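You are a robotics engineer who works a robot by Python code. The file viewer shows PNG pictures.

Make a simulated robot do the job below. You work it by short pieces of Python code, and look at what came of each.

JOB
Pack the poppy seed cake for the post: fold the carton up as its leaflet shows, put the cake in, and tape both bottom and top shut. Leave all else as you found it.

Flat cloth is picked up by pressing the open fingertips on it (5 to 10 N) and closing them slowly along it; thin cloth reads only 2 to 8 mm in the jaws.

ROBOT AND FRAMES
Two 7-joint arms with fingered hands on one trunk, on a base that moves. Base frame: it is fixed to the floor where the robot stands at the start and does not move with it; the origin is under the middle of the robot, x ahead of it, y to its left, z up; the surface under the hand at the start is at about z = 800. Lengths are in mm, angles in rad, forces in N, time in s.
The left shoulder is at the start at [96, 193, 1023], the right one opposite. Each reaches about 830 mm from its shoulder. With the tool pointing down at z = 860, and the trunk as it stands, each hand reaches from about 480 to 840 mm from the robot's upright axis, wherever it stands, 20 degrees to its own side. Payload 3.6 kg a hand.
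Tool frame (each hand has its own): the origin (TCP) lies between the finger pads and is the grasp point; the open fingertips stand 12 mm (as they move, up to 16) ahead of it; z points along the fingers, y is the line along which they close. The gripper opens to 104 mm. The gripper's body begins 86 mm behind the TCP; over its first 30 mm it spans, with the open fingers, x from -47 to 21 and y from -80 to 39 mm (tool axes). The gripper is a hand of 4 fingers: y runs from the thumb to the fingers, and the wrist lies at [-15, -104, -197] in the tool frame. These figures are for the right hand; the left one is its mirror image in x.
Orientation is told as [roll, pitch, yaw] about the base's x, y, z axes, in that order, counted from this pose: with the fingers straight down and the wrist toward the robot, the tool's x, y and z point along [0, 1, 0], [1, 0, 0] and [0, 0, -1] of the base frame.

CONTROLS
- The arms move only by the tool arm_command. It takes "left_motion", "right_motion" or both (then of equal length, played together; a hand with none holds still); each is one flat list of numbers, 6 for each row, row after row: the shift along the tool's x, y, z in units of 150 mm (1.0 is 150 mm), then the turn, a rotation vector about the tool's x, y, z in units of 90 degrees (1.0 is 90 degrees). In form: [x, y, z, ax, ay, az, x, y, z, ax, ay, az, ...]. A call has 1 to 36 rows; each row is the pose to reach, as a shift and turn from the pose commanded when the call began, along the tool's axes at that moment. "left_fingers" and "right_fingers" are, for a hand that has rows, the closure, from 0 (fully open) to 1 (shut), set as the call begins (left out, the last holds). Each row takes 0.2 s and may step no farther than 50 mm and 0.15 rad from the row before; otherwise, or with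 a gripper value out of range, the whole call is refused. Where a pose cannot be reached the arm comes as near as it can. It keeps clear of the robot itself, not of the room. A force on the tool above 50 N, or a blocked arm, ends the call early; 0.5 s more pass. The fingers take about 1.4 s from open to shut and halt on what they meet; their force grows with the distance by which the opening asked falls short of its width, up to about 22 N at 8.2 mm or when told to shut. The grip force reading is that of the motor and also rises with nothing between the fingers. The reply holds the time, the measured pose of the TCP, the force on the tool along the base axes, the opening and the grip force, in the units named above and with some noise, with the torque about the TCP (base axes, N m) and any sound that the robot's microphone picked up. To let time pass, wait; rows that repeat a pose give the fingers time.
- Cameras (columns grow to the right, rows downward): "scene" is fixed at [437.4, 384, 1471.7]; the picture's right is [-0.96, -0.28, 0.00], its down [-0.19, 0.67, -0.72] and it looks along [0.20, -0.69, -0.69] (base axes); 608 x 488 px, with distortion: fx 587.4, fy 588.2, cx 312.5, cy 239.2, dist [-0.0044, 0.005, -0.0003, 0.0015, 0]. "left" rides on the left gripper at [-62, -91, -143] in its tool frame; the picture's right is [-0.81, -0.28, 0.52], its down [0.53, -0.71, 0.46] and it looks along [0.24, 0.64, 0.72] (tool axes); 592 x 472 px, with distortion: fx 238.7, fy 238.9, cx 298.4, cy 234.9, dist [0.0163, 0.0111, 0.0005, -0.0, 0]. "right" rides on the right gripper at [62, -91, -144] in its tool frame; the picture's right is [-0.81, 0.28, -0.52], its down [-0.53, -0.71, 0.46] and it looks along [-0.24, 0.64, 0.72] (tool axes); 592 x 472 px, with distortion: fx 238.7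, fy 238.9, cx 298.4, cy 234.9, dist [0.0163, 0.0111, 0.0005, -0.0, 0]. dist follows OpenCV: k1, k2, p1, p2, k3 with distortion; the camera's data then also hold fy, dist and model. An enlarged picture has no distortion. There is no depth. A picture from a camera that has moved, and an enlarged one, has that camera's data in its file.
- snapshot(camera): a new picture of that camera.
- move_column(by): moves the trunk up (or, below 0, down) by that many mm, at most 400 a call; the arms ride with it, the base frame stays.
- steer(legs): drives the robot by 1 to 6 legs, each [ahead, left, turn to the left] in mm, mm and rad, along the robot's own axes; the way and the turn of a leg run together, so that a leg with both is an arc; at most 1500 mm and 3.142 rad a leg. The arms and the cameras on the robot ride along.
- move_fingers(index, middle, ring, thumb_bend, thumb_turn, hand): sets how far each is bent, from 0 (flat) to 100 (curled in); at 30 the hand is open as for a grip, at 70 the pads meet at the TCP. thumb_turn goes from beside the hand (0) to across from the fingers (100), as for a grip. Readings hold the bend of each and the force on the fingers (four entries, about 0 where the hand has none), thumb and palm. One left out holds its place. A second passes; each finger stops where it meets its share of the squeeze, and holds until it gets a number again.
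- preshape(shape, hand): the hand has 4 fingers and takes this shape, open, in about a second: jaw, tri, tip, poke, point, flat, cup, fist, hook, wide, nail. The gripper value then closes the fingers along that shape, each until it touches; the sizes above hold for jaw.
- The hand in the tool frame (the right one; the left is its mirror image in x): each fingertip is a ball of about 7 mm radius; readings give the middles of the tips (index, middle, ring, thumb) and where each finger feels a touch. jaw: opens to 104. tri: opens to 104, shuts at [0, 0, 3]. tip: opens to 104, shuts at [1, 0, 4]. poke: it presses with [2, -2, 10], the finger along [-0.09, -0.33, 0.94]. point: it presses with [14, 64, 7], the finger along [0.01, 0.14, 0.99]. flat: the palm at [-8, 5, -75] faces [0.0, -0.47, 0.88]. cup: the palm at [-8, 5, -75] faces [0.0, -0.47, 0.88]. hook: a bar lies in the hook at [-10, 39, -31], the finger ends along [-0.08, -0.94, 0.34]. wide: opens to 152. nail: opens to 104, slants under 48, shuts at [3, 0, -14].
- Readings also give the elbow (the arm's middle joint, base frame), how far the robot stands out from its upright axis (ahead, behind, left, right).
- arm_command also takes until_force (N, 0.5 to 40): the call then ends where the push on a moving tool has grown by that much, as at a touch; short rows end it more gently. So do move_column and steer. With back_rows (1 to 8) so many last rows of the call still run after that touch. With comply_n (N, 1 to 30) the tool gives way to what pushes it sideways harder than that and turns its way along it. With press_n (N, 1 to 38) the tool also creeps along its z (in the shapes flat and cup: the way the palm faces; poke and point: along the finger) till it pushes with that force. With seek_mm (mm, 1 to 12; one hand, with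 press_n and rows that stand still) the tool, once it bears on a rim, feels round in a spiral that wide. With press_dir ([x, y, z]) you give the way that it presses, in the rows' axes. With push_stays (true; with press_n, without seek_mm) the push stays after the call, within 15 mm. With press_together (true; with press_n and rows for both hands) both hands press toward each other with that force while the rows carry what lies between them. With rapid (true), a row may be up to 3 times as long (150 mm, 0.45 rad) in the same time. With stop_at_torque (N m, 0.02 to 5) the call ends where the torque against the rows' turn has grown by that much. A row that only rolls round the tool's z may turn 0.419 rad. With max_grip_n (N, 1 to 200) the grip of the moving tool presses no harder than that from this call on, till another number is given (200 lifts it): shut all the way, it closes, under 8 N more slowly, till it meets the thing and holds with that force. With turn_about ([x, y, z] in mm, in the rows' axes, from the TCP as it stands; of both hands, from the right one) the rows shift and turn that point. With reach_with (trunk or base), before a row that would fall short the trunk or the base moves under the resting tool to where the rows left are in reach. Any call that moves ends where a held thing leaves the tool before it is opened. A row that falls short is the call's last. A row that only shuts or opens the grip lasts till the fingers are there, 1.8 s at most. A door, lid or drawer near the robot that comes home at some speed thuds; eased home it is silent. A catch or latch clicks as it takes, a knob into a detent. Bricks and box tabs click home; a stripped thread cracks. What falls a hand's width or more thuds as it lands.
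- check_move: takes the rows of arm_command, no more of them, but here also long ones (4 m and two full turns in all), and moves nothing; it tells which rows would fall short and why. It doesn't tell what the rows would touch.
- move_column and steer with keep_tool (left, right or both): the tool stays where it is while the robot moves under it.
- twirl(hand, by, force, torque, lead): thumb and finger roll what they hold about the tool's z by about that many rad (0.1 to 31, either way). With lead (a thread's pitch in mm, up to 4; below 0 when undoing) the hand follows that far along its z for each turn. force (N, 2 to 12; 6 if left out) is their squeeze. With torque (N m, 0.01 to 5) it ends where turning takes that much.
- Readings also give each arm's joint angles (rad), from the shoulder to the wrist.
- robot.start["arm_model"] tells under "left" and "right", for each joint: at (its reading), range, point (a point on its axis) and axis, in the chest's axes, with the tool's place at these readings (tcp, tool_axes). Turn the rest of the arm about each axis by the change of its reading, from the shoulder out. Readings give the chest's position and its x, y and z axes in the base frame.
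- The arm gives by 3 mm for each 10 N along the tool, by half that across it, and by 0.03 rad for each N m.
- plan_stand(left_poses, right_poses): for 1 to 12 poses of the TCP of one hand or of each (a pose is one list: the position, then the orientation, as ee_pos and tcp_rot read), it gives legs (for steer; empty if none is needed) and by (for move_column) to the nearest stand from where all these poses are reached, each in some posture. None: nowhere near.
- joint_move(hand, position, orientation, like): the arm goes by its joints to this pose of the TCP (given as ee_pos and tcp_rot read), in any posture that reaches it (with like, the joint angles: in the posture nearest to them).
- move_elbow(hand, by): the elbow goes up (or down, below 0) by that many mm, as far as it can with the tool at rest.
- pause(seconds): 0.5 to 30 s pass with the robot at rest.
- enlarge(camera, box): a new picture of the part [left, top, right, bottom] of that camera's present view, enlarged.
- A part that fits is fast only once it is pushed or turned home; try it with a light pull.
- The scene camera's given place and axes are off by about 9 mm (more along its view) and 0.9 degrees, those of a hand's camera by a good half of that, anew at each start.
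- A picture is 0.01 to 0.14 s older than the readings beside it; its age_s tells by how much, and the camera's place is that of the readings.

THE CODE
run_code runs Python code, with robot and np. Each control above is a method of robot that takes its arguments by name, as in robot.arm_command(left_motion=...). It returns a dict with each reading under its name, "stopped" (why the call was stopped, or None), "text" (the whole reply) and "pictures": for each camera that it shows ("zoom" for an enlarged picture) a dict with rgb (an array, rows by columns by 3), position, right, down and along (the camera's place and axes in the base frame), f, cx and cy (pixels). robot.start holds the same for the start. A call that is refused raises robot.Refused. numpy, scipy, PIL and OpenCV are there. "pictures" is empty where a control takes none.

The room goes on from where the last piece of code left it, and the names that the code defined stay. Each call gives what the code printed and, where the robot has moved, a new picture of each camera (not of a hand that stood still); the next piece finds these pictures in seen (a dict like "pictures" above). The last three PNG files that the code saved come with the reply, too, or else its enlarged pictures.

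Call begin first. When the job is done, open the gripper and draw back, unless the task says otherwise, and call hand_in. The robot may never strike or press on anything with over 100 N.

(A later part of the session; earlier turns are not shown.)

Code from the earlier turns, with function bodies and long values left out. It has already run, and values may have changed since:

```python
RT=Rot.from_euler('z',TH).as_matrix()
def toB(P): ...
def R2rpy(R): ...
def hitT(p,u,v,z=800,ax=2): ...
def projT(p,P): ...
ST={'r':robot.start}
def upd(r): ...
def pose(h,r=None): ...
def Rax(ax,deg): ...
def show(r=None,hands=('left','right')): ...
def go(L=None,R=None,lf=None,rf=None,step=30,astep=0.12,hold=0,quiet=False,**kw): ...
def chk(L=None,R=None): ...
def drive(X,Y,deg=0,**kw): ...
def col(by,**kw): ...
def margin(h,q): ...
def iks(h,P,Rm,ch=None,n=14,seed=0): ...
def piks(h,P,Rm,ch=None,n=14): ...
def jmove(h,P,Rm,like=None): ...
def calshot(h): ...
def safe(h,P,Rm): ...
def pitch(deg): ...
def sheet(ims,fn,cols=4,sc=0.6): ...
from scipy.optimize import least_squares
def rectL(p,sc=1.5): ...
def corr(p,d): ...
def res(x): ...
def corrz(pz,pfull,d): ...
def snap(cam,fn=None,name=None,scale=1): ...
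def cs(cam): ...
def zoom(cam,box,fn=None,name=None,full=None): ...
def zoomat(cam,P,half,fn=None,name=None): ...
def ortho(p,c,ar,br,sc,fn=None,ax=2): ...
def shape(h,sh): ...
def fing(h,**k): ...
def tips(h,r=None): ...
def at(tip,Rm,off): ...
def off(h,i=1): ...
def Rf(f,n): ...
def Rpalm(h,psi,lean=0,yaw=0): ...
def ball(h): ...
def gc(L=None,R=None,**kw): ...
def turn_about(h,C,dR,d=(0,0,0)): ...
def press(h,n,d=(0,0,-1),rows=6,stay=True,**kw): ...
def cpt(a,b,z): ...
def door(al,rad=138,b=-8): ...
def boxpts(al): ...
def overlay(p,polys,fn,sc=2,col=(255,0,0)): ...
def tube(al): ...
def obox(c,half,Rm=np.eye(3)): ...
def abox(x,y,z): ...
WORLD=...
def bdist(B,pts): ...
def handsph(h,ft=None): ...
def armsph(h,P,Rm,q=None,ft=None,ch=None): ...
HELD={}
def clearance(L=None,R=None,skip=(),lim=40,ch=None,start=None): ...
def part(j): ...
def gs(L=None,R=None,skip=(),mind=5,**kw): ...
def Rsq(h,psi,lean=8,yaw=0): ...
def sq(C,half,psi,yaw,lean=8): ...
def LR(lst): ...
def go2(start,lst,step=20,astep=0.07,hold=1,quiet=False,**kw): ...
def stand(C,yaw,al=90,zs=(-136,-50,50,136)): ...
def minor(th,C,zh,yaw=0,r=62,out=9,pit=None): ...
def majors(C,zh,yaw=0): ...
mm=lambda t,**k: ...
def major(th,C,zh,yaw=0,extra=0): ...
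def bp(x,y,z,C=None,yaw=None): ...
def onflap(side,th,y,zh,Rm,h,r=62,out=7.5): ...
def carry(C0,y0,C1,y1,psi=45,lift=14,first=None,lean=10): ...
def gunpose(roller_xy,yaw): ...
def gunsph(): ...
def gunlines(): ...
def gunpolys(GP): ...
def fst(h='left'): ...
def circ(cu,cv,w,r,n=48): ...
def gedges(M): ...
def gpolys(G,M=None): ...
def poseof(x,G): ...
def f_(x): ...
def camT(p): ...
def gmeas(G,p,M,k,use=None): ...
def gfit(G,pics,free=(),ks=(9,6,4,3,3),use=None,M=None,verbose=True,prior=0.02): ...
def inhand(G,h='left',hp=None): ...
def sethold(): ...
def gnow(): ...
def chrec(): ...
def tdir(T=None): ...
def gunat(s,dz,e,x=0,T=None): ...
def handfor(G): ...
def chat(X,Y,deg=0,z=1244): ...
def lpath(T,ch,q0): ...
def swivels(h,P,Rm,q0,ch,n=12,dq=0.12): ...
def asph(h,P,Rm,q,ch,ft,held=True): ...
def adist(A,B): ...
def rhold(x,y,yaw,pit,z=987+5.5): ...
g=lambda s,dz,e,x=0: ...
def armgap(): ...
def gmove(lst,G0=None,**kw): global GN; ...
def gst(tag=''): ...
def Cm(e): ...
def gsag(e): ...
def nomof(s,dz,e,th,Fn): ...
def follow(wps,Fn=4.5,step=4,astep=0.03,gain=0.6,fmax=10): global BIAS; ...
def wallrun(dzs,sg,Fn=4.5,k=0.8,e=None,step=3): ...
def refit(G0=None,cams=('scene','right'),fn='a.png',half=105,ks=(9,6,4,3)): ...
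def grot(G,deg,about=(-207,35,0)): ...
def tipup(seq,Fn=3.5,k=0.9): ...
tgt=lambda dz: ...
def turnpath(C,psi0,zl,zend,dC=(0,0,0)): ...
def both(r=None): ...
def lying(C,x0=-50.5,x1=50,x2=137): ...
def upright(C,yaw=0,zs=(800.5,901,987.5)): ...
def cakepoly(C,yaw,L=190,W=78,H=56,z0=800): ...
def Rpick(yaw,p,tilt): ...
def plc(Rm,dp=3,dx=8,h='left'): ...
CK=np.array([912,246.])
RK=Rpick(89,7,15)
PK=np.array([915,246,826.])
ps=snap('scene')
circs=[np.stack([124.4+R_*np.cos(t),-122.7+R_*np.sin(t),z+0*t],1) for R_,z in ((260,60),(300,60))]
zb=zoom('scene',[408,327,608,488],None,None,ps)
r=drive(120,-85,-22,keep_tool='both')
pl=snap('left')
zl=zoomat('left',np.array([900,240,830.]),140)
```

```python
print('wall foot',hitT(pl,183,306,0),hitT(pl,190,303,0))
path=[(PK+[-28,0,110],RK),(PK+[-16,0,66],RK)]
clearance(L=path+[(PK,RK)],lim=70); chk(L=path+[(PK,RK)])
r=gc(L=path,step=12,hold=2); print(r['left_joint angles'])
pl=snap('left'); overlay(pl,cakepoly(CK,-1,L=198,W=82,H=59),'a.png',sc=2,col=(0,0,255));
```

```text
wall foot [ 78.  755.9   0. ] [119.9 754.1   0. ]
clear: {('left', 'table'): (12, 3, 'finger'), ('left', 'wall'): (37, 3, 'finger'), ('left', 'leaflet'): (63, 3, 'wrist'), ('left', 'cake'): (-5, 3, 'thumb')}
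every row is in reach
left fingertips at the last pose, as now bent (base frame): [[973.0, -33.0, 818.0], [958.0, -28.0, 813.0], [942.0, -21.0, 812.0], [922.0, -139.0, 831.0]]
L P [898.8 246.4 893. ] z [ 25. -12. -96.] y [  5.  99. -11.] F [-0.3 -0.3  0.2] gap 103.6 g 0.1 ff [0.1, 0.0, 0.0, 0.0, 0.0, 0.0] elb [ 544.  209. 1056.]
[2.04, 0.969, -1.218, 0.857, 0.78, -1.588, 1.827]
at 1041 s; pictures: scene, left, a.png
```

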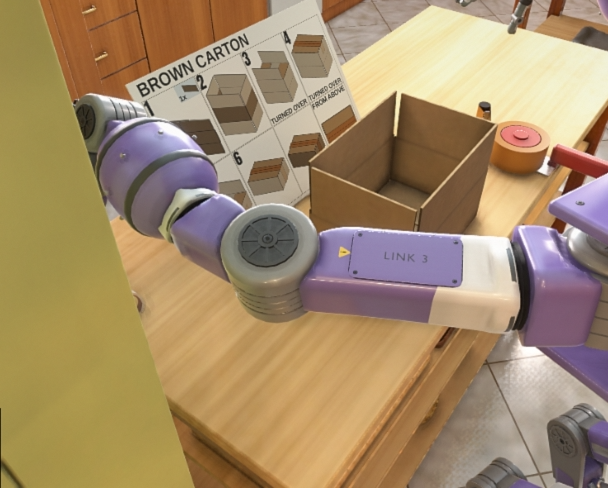

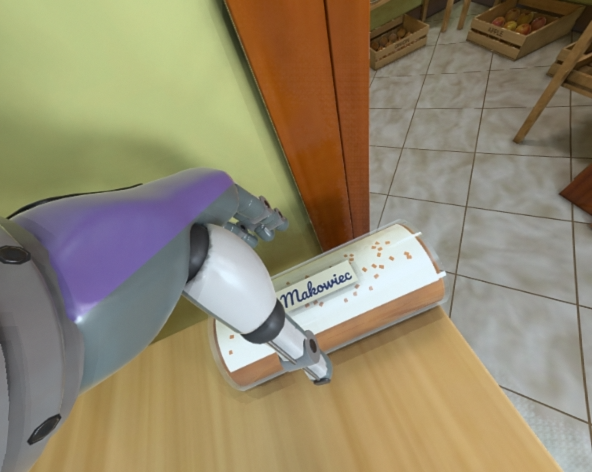

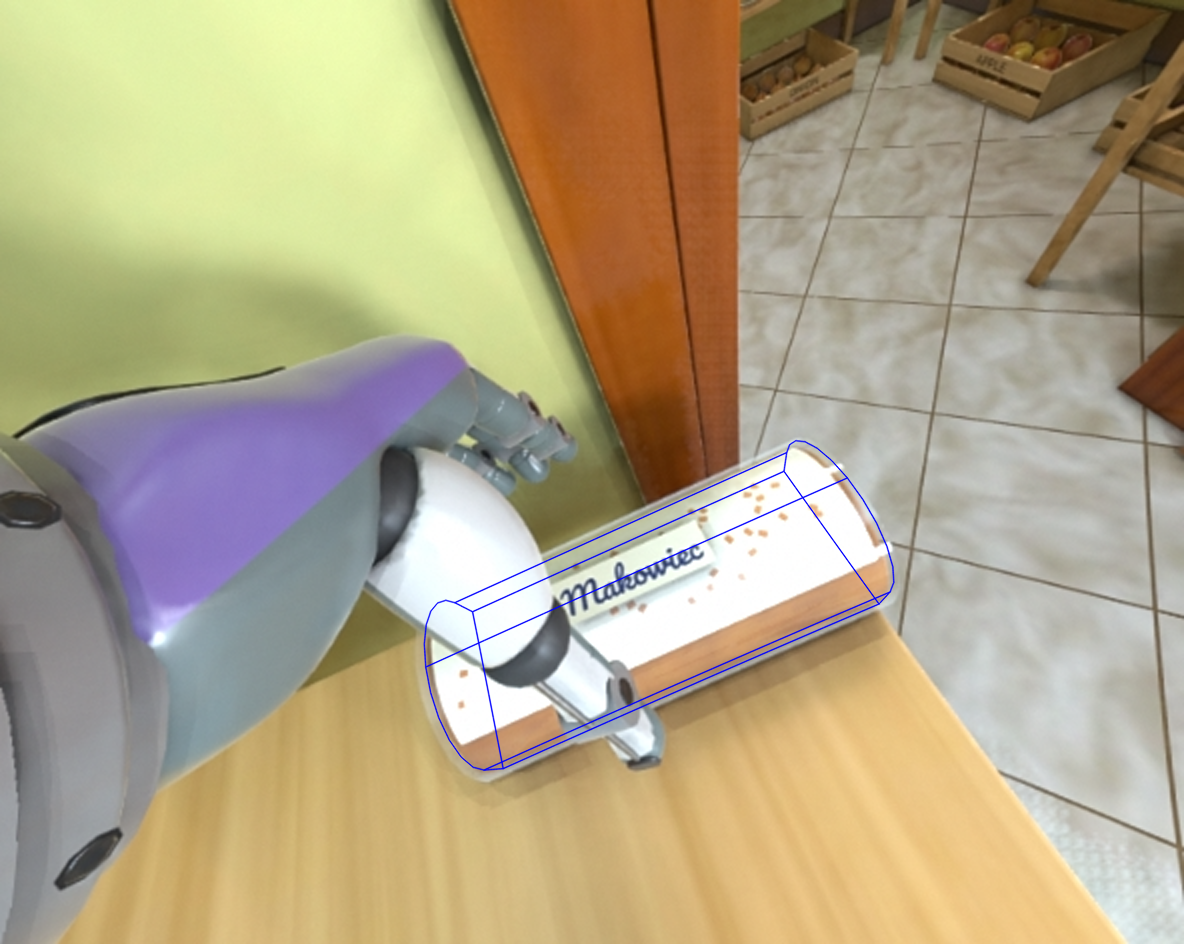

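```python
r=gc(L=[(PK+[0,-1,0],RK)],step=4,hold=2,until_force=3); fst(); print(tips('left'))
pl=snap('left'); overlay(pl,cakepoly(CK,-1,L=198,W=82,H=59),'a.png',sc=2,col=(0,0,255));
```

```text
L P [915.7 245.4 825.4] z [ 25. -12. -96.] y [  5.  99. -11.] F [-0.3  0.5 -0.3] gap 103.6 g 0.2 ff [0.0, 0.0, 0.1, 0.0, 0.0, 0.1] elb [ 557.  181. 1033.]
left bend [30.0, 30.0, 30.0, 30.0, 97.0] ff [0.0, 0.0, 0.1, 0.0, 0.0, 0.1] F [-0.1, 0.6, -0.3] M [-0.01, -0.01, -0.01] t 1045.3
   tips [[-6.2, 59.6, 2.9], [11.2, 58.6, 3.4], [27.4, 58.8, -0.3], [0.4, -59.5, 2.4]] []
[[925.2 304.1 817.4]
 [908.4 303.3 812.6]
 [891.8 304.2 811.9]
 [913.2 186.  829.8]]
at 1045 s; pictures: scene, left, a.png
```

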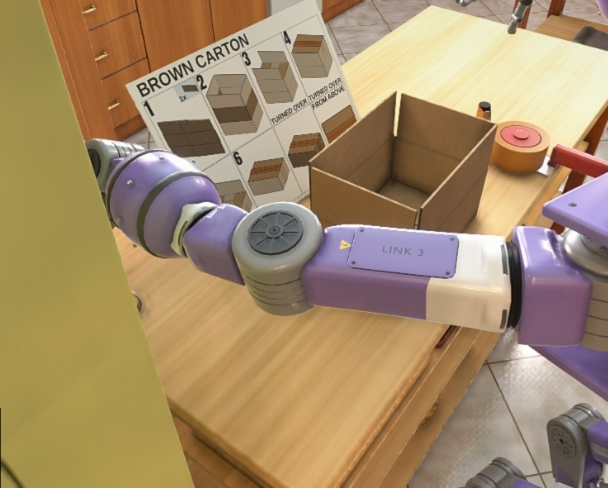

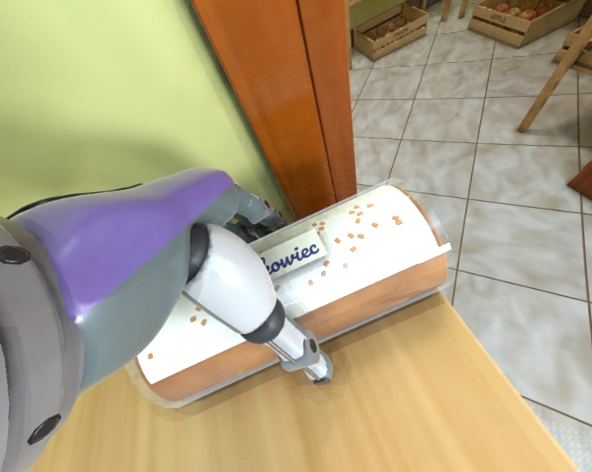

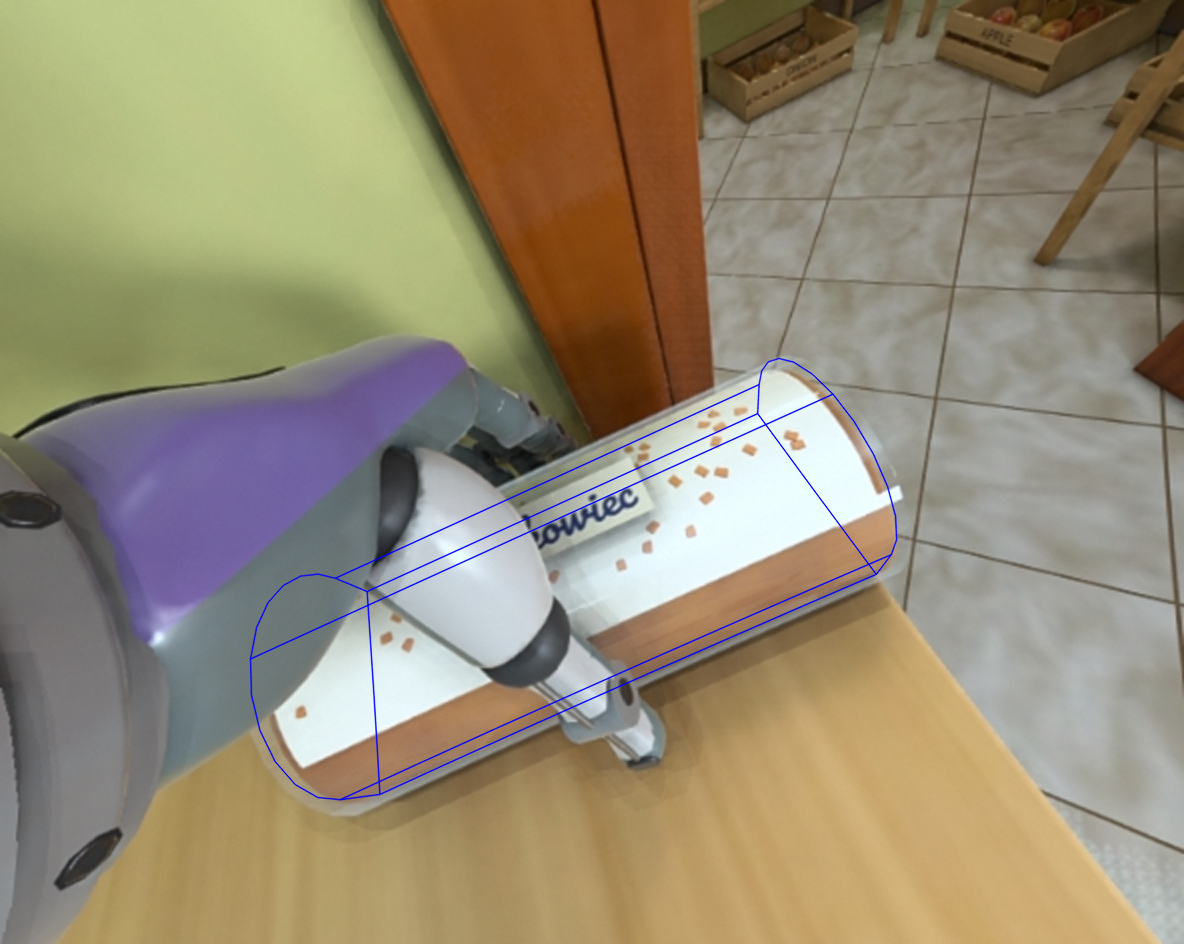

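```python
r=upd(robot.arm_command(left_motion=[0,0,0,0,0,0]*6,left_fingers=1.0,max_grip_n=14)); show(r,('left',)); fst()
pl=snap('left'); overlay(pl,cakepoly(CK,-1,L=198,W=82,H=59),'a.png',sc=2,col=(0,0,255));
```

```text
L P [915.7 245.7 825.7] z [ 26. -12. -96.] y [  4.  99. -11.] F [-0.7  1.7  0.7] gap 77.1 g 14.3 ff [7.9, 4.1, 1.8, 0.1, 12.6, 0.1] elb [ 557.  181. 1033.]
left bend [40.0, 39.0, 40.0, 41.0, 99.0] ff [7.9, 4.1, 1.8, 0.1, 12.6, 0.1] F [-0.1, 1.8, 0.7] M [0.04, 0.0, -0.04] t 1047.7
   tips [[-5.5, 45.7, 4.1], [11.2, 47.9, 3.5], [28.0, 47.4, -0.4], [0.0, -44.9, 3.0]] [('left_touch', [[-5.3, 41.2, 5.6], [11.2, 41.4, 4.6], [28.4, 41.0, 1.8], [0.1, -39.8, 4.1]])]
at 1048 s; pictures: scene, left, a.png
```

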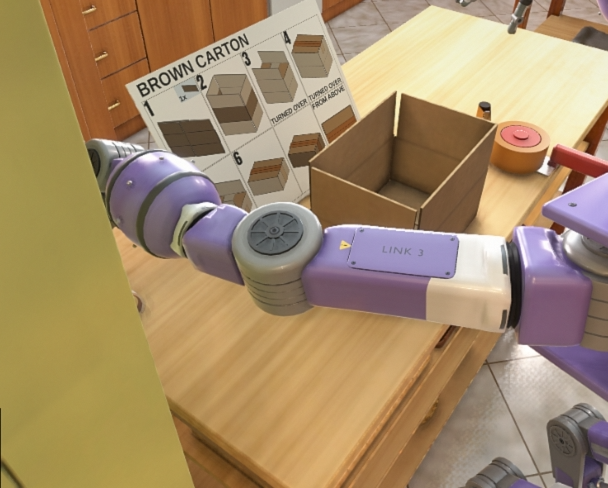

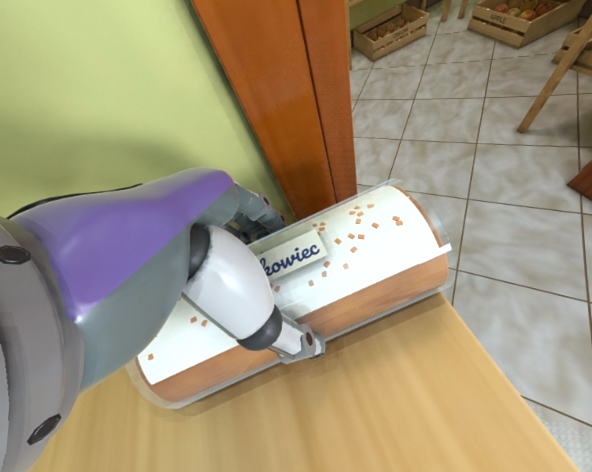

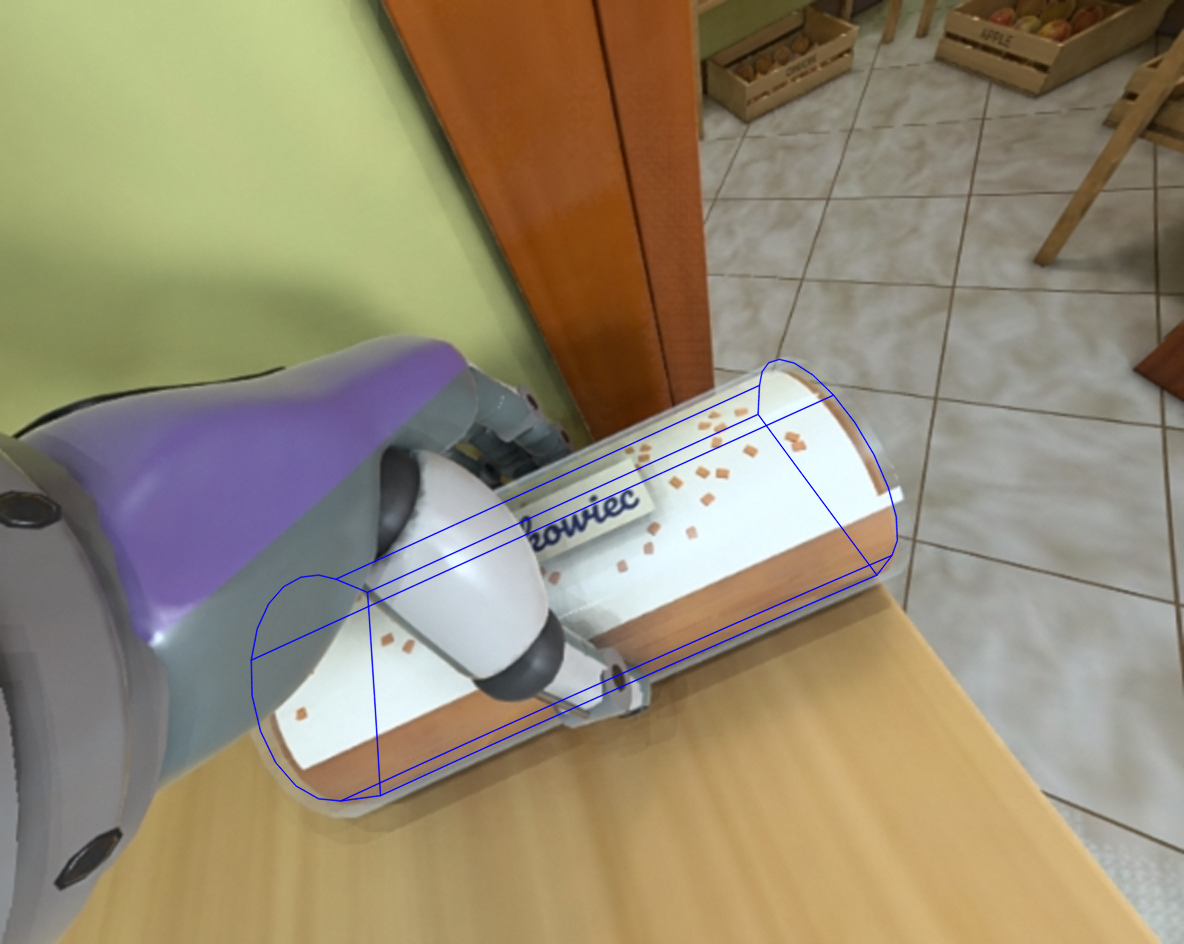

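```python
P,Rm=pose('left'); KH=(Rm.T@(np.r_[CK,800]-P),Rm.T@Rax('z',-1))
def know():
    P,Rm=pose('left'); return P+Rm@KH[0],Rm@KH[1]
def kpoly(K): return [K[0]+(np.array(l)-[0,0,800])@K[1].T for l in cakepoly((0,0),0,L=198,W=82,H=59)]
r=go(L=[(PK+[-4,-6,8],RK),(PK+[-50,-45,16],RK)],step=4,hold=4); fst()
pl=snap('left'); overlay(pl,kpoly(know()),'a.png',sc=2,col=(0,0,255));
```

```text
L P [866.6 201.2 841. ] z [ 25. -12. -96.] y [  5.  99. -11.] F [ 0.3  0.4 -6.6] gap 75.5 g 13.7 ff [7.8, 3.8, 1.7, 0.0, 12.6, 0.0] elb [ 527.  233. 1033.]
left bend [40.0, 40.0, 41.0, 42.0, 99.0] ff [7.8, 3.8, 1.7, 0.0, 12.6, 0.0] F [0.4, 0.3, -6.6] M [-0.01, -0.01, 0.01] t 1053.1
   tips [[-5.5, 45.7, 4.1], [11.5, 46.4, 4.1], [26.7, 46.3, -0.7], [-0.6, -45.4, 2.4]] [('left_touch', [[-6.3, 41.0, 4.9], [11.1, 40.5, 4.9], [26.6, 40.2, 0.9], [0.0, -40.5, 4.2]])]
at 1053 s; pictures: scene, left, a.png
```

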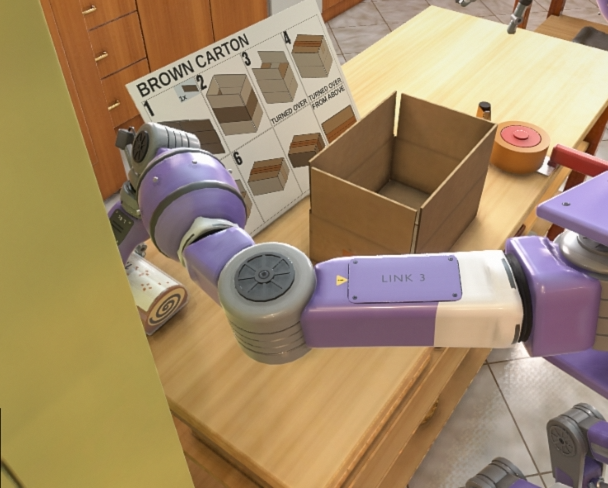

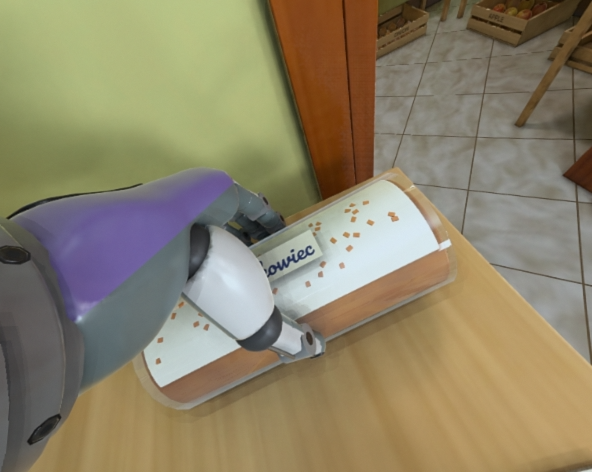

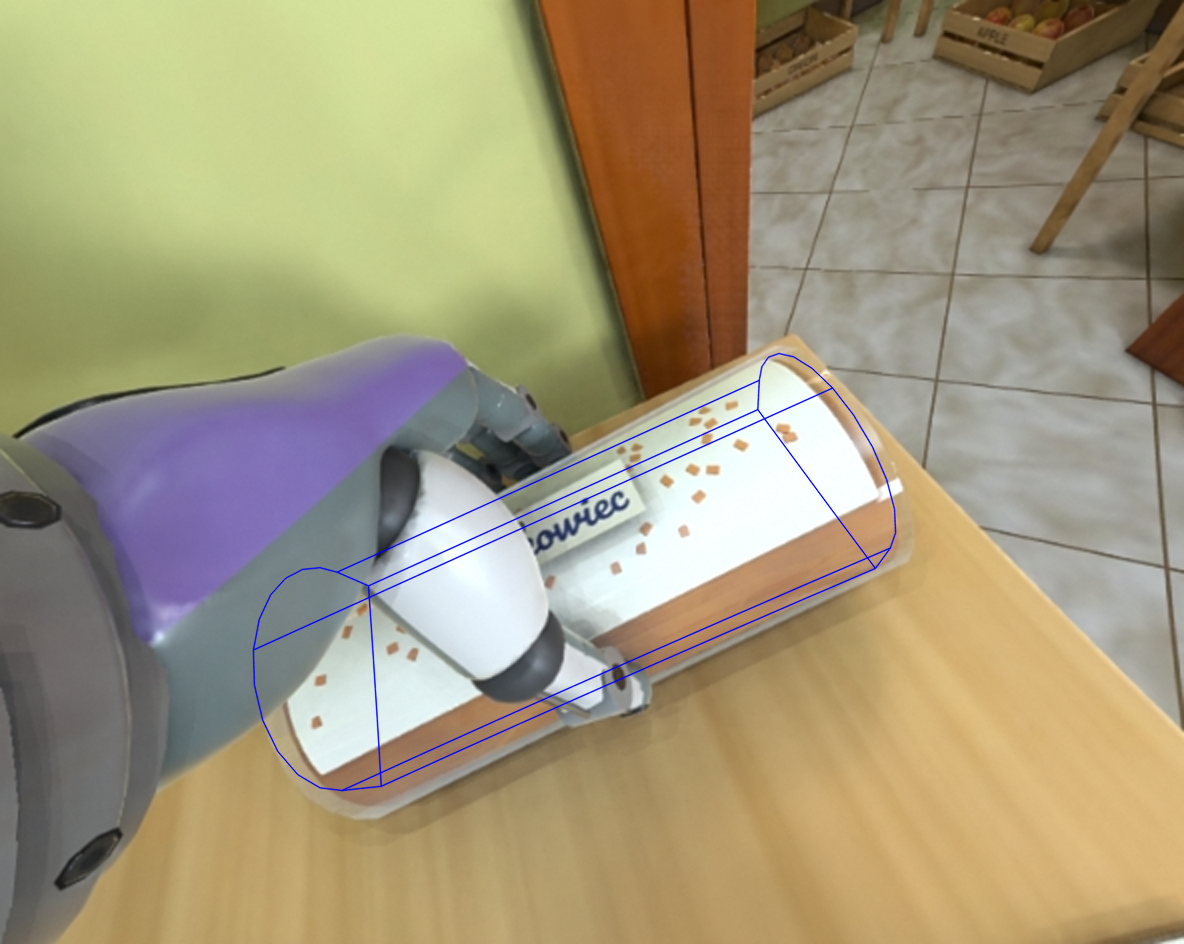

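```python
r=upd(robot.arm_command(left_motion=[0,0,0,0,0,0]*3,left_fingers=1.0,max_grip_n=19)); fst()
S=[[x,y,28,32] for x in (-70,-35,0,35,70) for y in (-11,11)]; S=np.array(S,float); HELD['left']=np.c_[KH[0]+S[:,:3]@KH[1].T,S[:,3]]
WORLD.pop('cake',None)
r=gs(L=[(np.array([800,185,862.]),RK),(np.array([735,165,868.]),Rax('z',-25)@RK)],step=12,astep=0.06,hold=1); print(r['left_joint angles'])
r=drive(80,-150,0,keep_tool='both'); show(r); print(r['left_joint angles'])
pl=snap('left'); overlay(pl,kpoly(know()),'a.png',sc=2,col=(0,0,255));
```

```text
left bend [41.0, 40.0, 41.0, 42.0, 99.0] ff [9.9, 4.9, 2.4, 0.0, 16.6, 0.0] F [-0.2, 0.0, -5.5] M [-0.01, -0.04, 0.0] t 1053.7
   tips [[-5.7, 45.1, 3.3], [11.5, 46.4, 4.1], [26.6, 45.5, 0.4], [0.6, -45.0, 2.8]] [('left_touch', [[-5.9, 40.8, 5.1], [11.1, 40.8, 4.7], [27.0, 40.2, 1.2], [0.2, -41.4, 4.3]])]
clear: {('left', 'table'): (18, 1, 'held'), ('left', 'wall'): (25, 2, 'elbow'), ('left', 'leaflet'): (38, 2, 'held')}
L P [733.5 164.3 866.6] z [ 18. -22. -96.] y [ 47.  88. -11.] F [-0.1 -0.6 -5.8] gap 73.3 g 19.0 ff [10.1, 5.3, 2.9, 0.0, 17.7, 0.1] elb [ 431.  328. 1064.]
[1.813, 1.501, -1.218, 2.012, 0.963, -1.59, 2.068]
base T [  81.1 -149.6] heading rel 0.1 chest [ 152.6 -148.6 1082. ] trunk [-301.0, 236.0] out [689.0, 284.0, 486.0, 580.0]
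L P [733.5 165.2 867.3] z [ 18. -22. -96.] y [ 46.  88. -11.] F [ 0.4 -0.1 -6.1] gap 75.0 g 18.7 ff [9.9, 5.0, 2.5, 0.1, 16.8, 0.0] elb [ 385.  266. 1028.]
R P [ 625.9 -499.8 1050.3] z [ 35.  36. -87.] y [61. 61. 50.] F [ 0.2 -0.2  0.3] gap 103.8 g 0.2 ff [0.1, 0.1, 0.0, 0.0, 0.0, 0.1] elb [ 281. -621.  986.]
[1.941, 0.871, -1.251, 1.525, 0.853, -1.55, 1.775]
at 1063 s; pictures: scene, left, a.png
```

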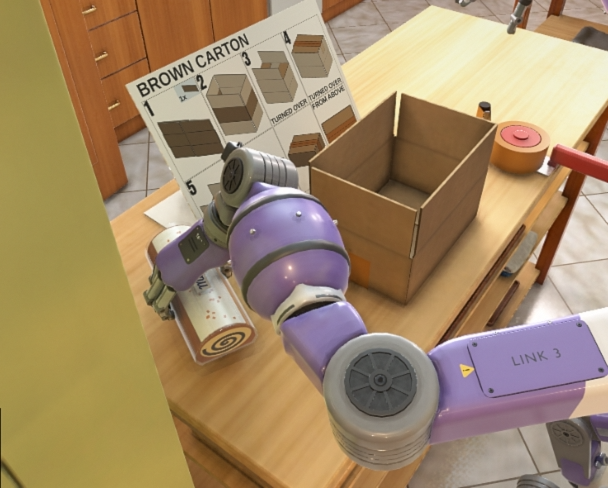

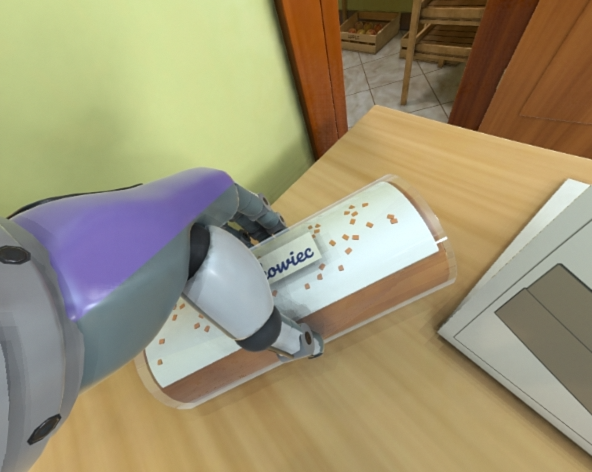

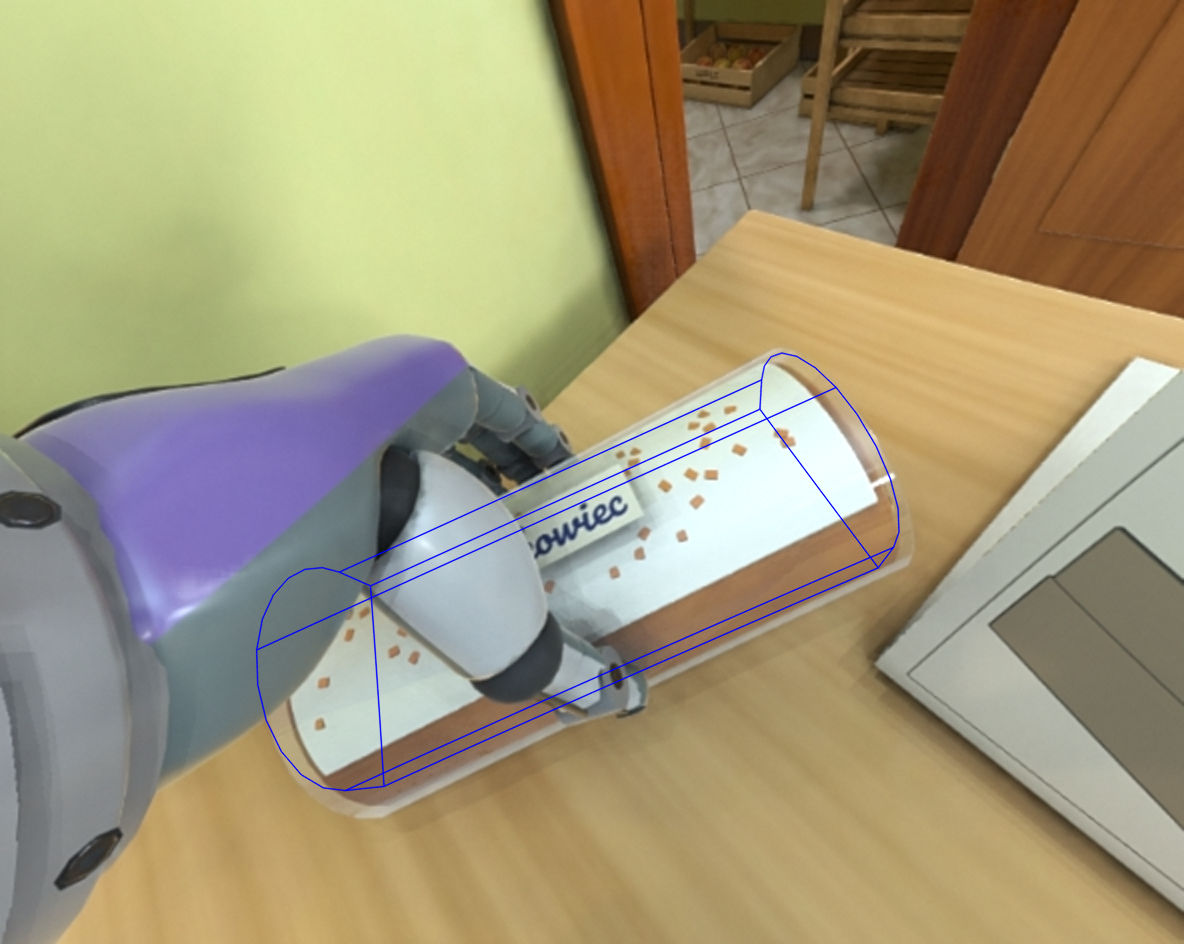

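```python
RQ=Rax('z',-89)@RK
r=gs(L=[(np.array([665,150,870.]),Rax('z',-55)@RK),(np.array([625,125,872.]),RQ)],step=15,astep=0.07,hold=2); print(r['left_joint angles'])
K=know(); zs=zoomat('scene',K[0]+[0,0,30],120); pl=snap('left')
sheet([overlay(p,kpoly(K),None,sc=1,col=(0,0,255)) for p in (pl,zs)],'a.png',cols=2,sc=1.6); print(K)
```

```text
clear: {('left', 'table'): (38, 1, 'held')}
L P [623.7 124.8 872. ] z [-12. -25. -96.] y [ 99.  -3. -11.] F [ 0.2 -0.3 -5.7] gap 75.3 g 19.3 ff [10.0, 4.9, 2.1, 0.0, 16.4, 0.1] elb [ 290.  329. 1043.]
[1.841, 1.246, -1.183, 1.869, 1.384, -1.098, 0.686]
(array([623.9, 128.6, 846.3]), array([[-0.,  1., -0.],
       [-1., -0., -0.],
       [-0.,  0.,  1.]]))
at 1067 s; pictures: scene, left, a.png
```

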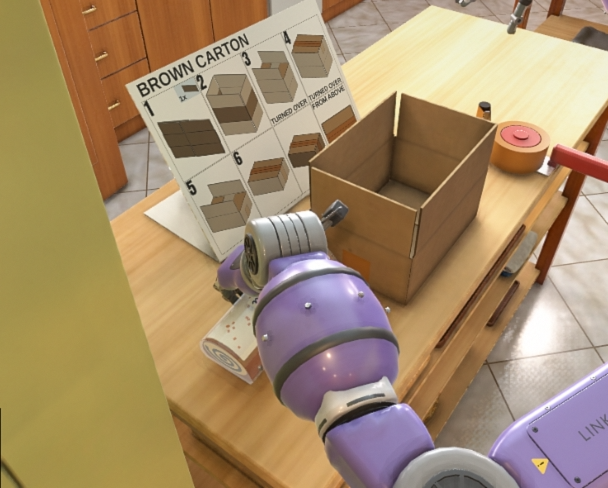

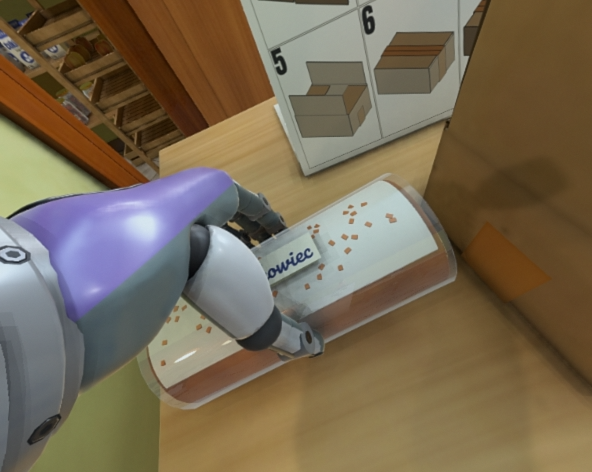

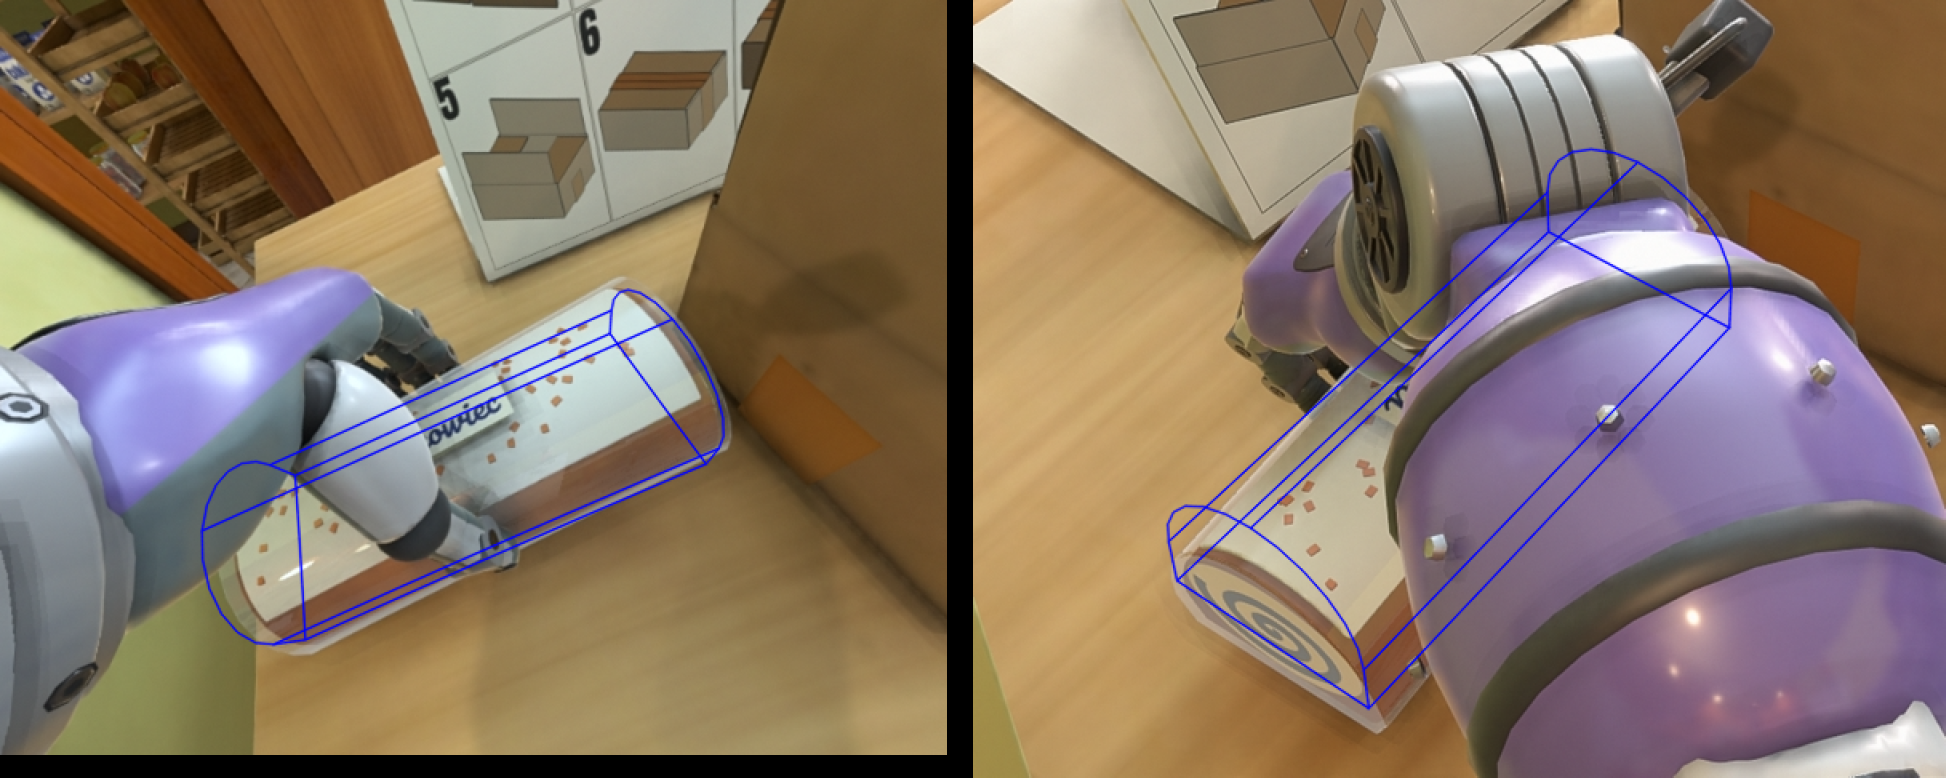

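```python
def kfit(obs,K):
    def f_(x):
        Kx=poseof(x,K); return np.concatenate([projT(p,Kx[0]+Kx[1]@np.array(m,float))[0]-np.array(uv) for p,m,uv in obs]+[0.3*x[:3]])
    s=least_squares(f_,np.zeros(6)); print(s.x,np.round(s.fun,1)); return poseof(s.x,K)
K2=kfit([(pl,(-93.8,-30.5,41.6),(165,393)),(pl,(94,-30.5,41.6),(437,249)),(pl,(35,-9.5,60),(320,257)),(pl,(35,9.5,60),(311,233)),(zs,(-98.2,0.5,24),(188.7,395))],K)
print(K2[0],np.round(K2[1],3).tolist())
sheet([overlay(p,kpoly(K2),None,sc=1,col=(0,0,255)) for p in (pl,zs)],'a.png',cols=2,sc=1.6)
```

```text
[ -3.   -1.1  -2.3 -10.3   2.6   3.4] [-0.1 -1.2 -1.4  1.   0.6  0.5 -2.6  0.4  2.5 -1.8 -0.9 -0.3 -0.7]
[621.  127.5 844. ] [[0.029, 0.999, 0.023], [-0.995, 0.027, 0.1], [0.1, -0.026, 0.995]]
at 1067 s; pictures: a.png
```

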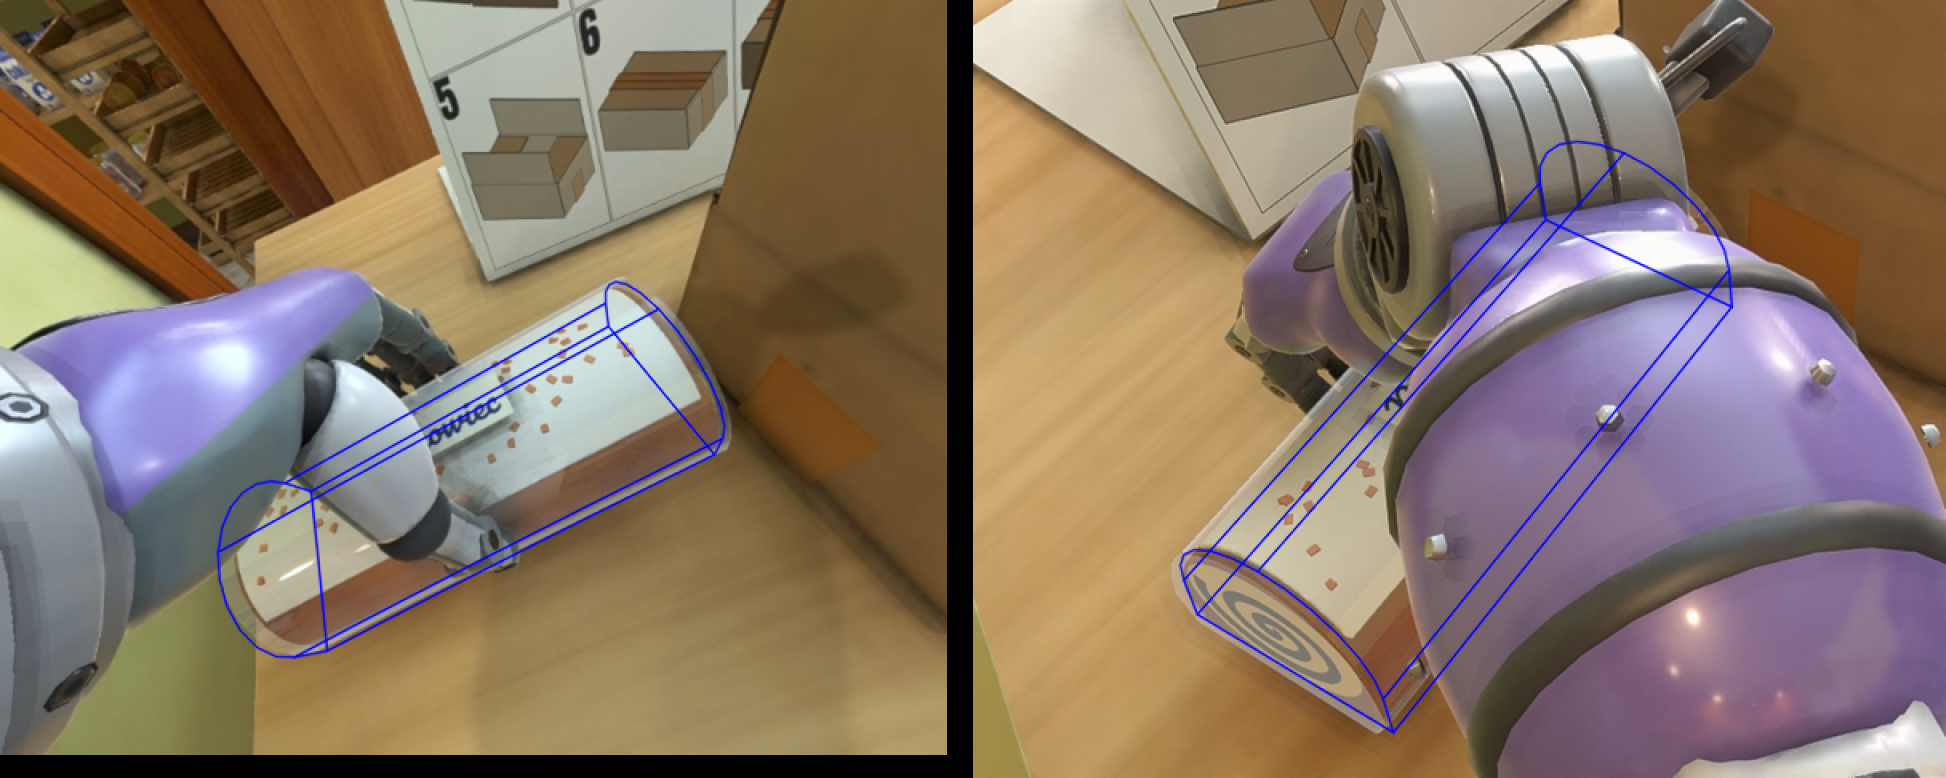

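```python
P,Rm=pose('left'); KH=(Rm.T@(K2[0]-P),Rm.T@K2[1]); HELD['left']=np.c_[KH[0]+S[:,:3]@KH[1].T,S[:,3]]
BC=np.array([590,-150.5,851.])
WORLD.pop('carton',None)
for nm,c,hf_ in (('wN',(-85.5,0),(1.5,125)),('wF',(85.5,0),(1.5,125)),('wL',(0,123.7),(87,1.5)),('wR',(0,-123.7),(87,1.5))):
    WORLD[nm]=obox(np.array([BC[0]+c[0],BC[1]+c[1],894.]),np.array([*hf_,94.]))
def kplace(dx,roll,dz=0):
    Rk=Rax('y',roll)@Rax('z',-90); Pk=np.array([BC[0]+dx,BC[1],806+41*np.sin(np.radians(roll))+dz]); Rm=Rk@KH[1].T; return (Pk-Rm@KH[0],Rm)
ft=np.array(ST['r']['left_fingertips']); fo=ft+np.array([[0,5,0]]*3+[[0,-5,0]])
for roll in (2,5,8):
    for dx in (-6,0,6):
        P_,R_=kplace(dx,roll); C_,rad=armsph('left',P_,R_,None,ft=fo); o=[]
        for nm in ('wN','wF','wL','wR'):
            d=bdist(WORLD[nm],C_)-rad; o.append((nm,round(d.min()),part(int(d.argmin()))))
        print(roll,dx,o,np.round(R_[:,2],2).tolist())
```

```text
2 -6 [('wN', -11, 'wrist'), ('wF', 13, 'finger'), ('wL', 30, 'wrist'), ('wR', 61, 'camera')] [-0.13, -0.15, -0.98]
2 0 [('wN', -10, 'wrist'), ('wF', 7, 'finger'), ('wL', 30, 'wrist'), ('wR', 61, 'camera')] [-0.13, -0.15, -0.98]
2 6 [('wN', -9, 'wrist'), ('wF', 1, 'finger'), ('wL', 30, 'wrist'), ('wR', 61, 'camera')] [-0.13, -0.15, -0.98]
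5 -6 [('wN', -3, 'wrist'), ('wF', 10, 'finger'), ('wL', 34, 'wrist'), ('wR', 62, 'camera')] [-0.18, -0.15, -0.97]
5 0 [('wN', -1, 'wrist'), ('wF', 4, 'finger'), ('wL', 34, 'wrist'), ('wR', 62, 'camera')] [-0.18, -0.15, -0.97]
5 6 [('wN', 1, 'wrist'), ('wF', -2, 'finger'), ('wL', 34, 'wrist'), ('wR', 62, 'camera')] [-0.18, -0.15, -0.97]
8 -6 [('wN', 6, 'wrist'), ('wF', 7, 'finger'), ('wL', 37, 'wrist'), ('wR', 63, 'camera')] [-0.23, -0.15, -0.96]
8 0 [('wN', 9, 'wrist'), ('wF', 1, 'finger'), ('wL', 37, 'wrist'), ('wR', 63, 'camera')] [-0.23, -0.15, -0.96]
8 6 [('wN', 12, 'wrist'), ('wF', -5, 'finger'), ('wL', 37, 'wrist'), ('wR', 63, 'camera')] [-0.23, -0.15, -0.96]
at 1067 s; pictures: none, as the robot has not moved
```

```python
PP=kplace(-5,7)
r=gs(L=(np.array([610,125,900.]),PP[1]),step=12,astep=0.05,quiet=True)
r=col(130); show(r)
r=gs(L=[(np.array([600,110,1052.]),PP[1]),(PP[0]+[0,0,215],PP[1])],step=15,hold=3); print(r['left_joint angles'])
pl=snap('left'); pr=snap('right'); zs=zoomat('scene',np.array([590,-150,980.]),180)
sheet([overlay(p,kpoly(know())+upright(BC),None,sc=1,col=(0,0,255)) for p in (pl,pr,zs)],'a.png',cols=2,sc=1.5)
```

```text
clear: all > 40
base T [  81.1 -149.6] heading rel 0.1 chest [ 128.1 -150.7 1206.8] trunk [-431.0, 106.0] out [611.0, 260.0, 521.0, 576.0]
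L P [ 610.1  125.3 1027.5] z [-22. -16. -96.] y [ 98.  -5. -21.] F [-0.2  0.5 -5.4] gap 73.3 g 19.3 ff [10.4, 5.3, 2.5, 0.1, 17.1, 0.0] elb [ 316.  295. 1123.]
R P [ 627.1 -499.4 1178.7] z [ 35.  36. -87.] y [61. 61. 50.] F [-0.5  0.7 -0.1] gap 103.8 g 0.1 ff [0.0, 0.0, 0.0, 0.0, 0.0, 0.0] elb [ 291. -603. 1105.]
clear: {('left', 'wL'): (32, 2, 'held')}
L P [ 590.  -157.6 1058. ] z [-22. -15. -96.] y [ 98.  -5. -21.] F [-0.1  0.1 -5.7] gap 72.8 g 19.0 ff [10.4, 5.2, 2.5, 0.1, 17.0, 0.0] elb [ 437.  129. 1130.]
  off target left 5.1 mm 0.3 deg
[1.738, 0.36, -0.997, 1.798, 1.016, -1.792, 1.194]
at 1075 s; pictures: scene, right, left, a.png
```

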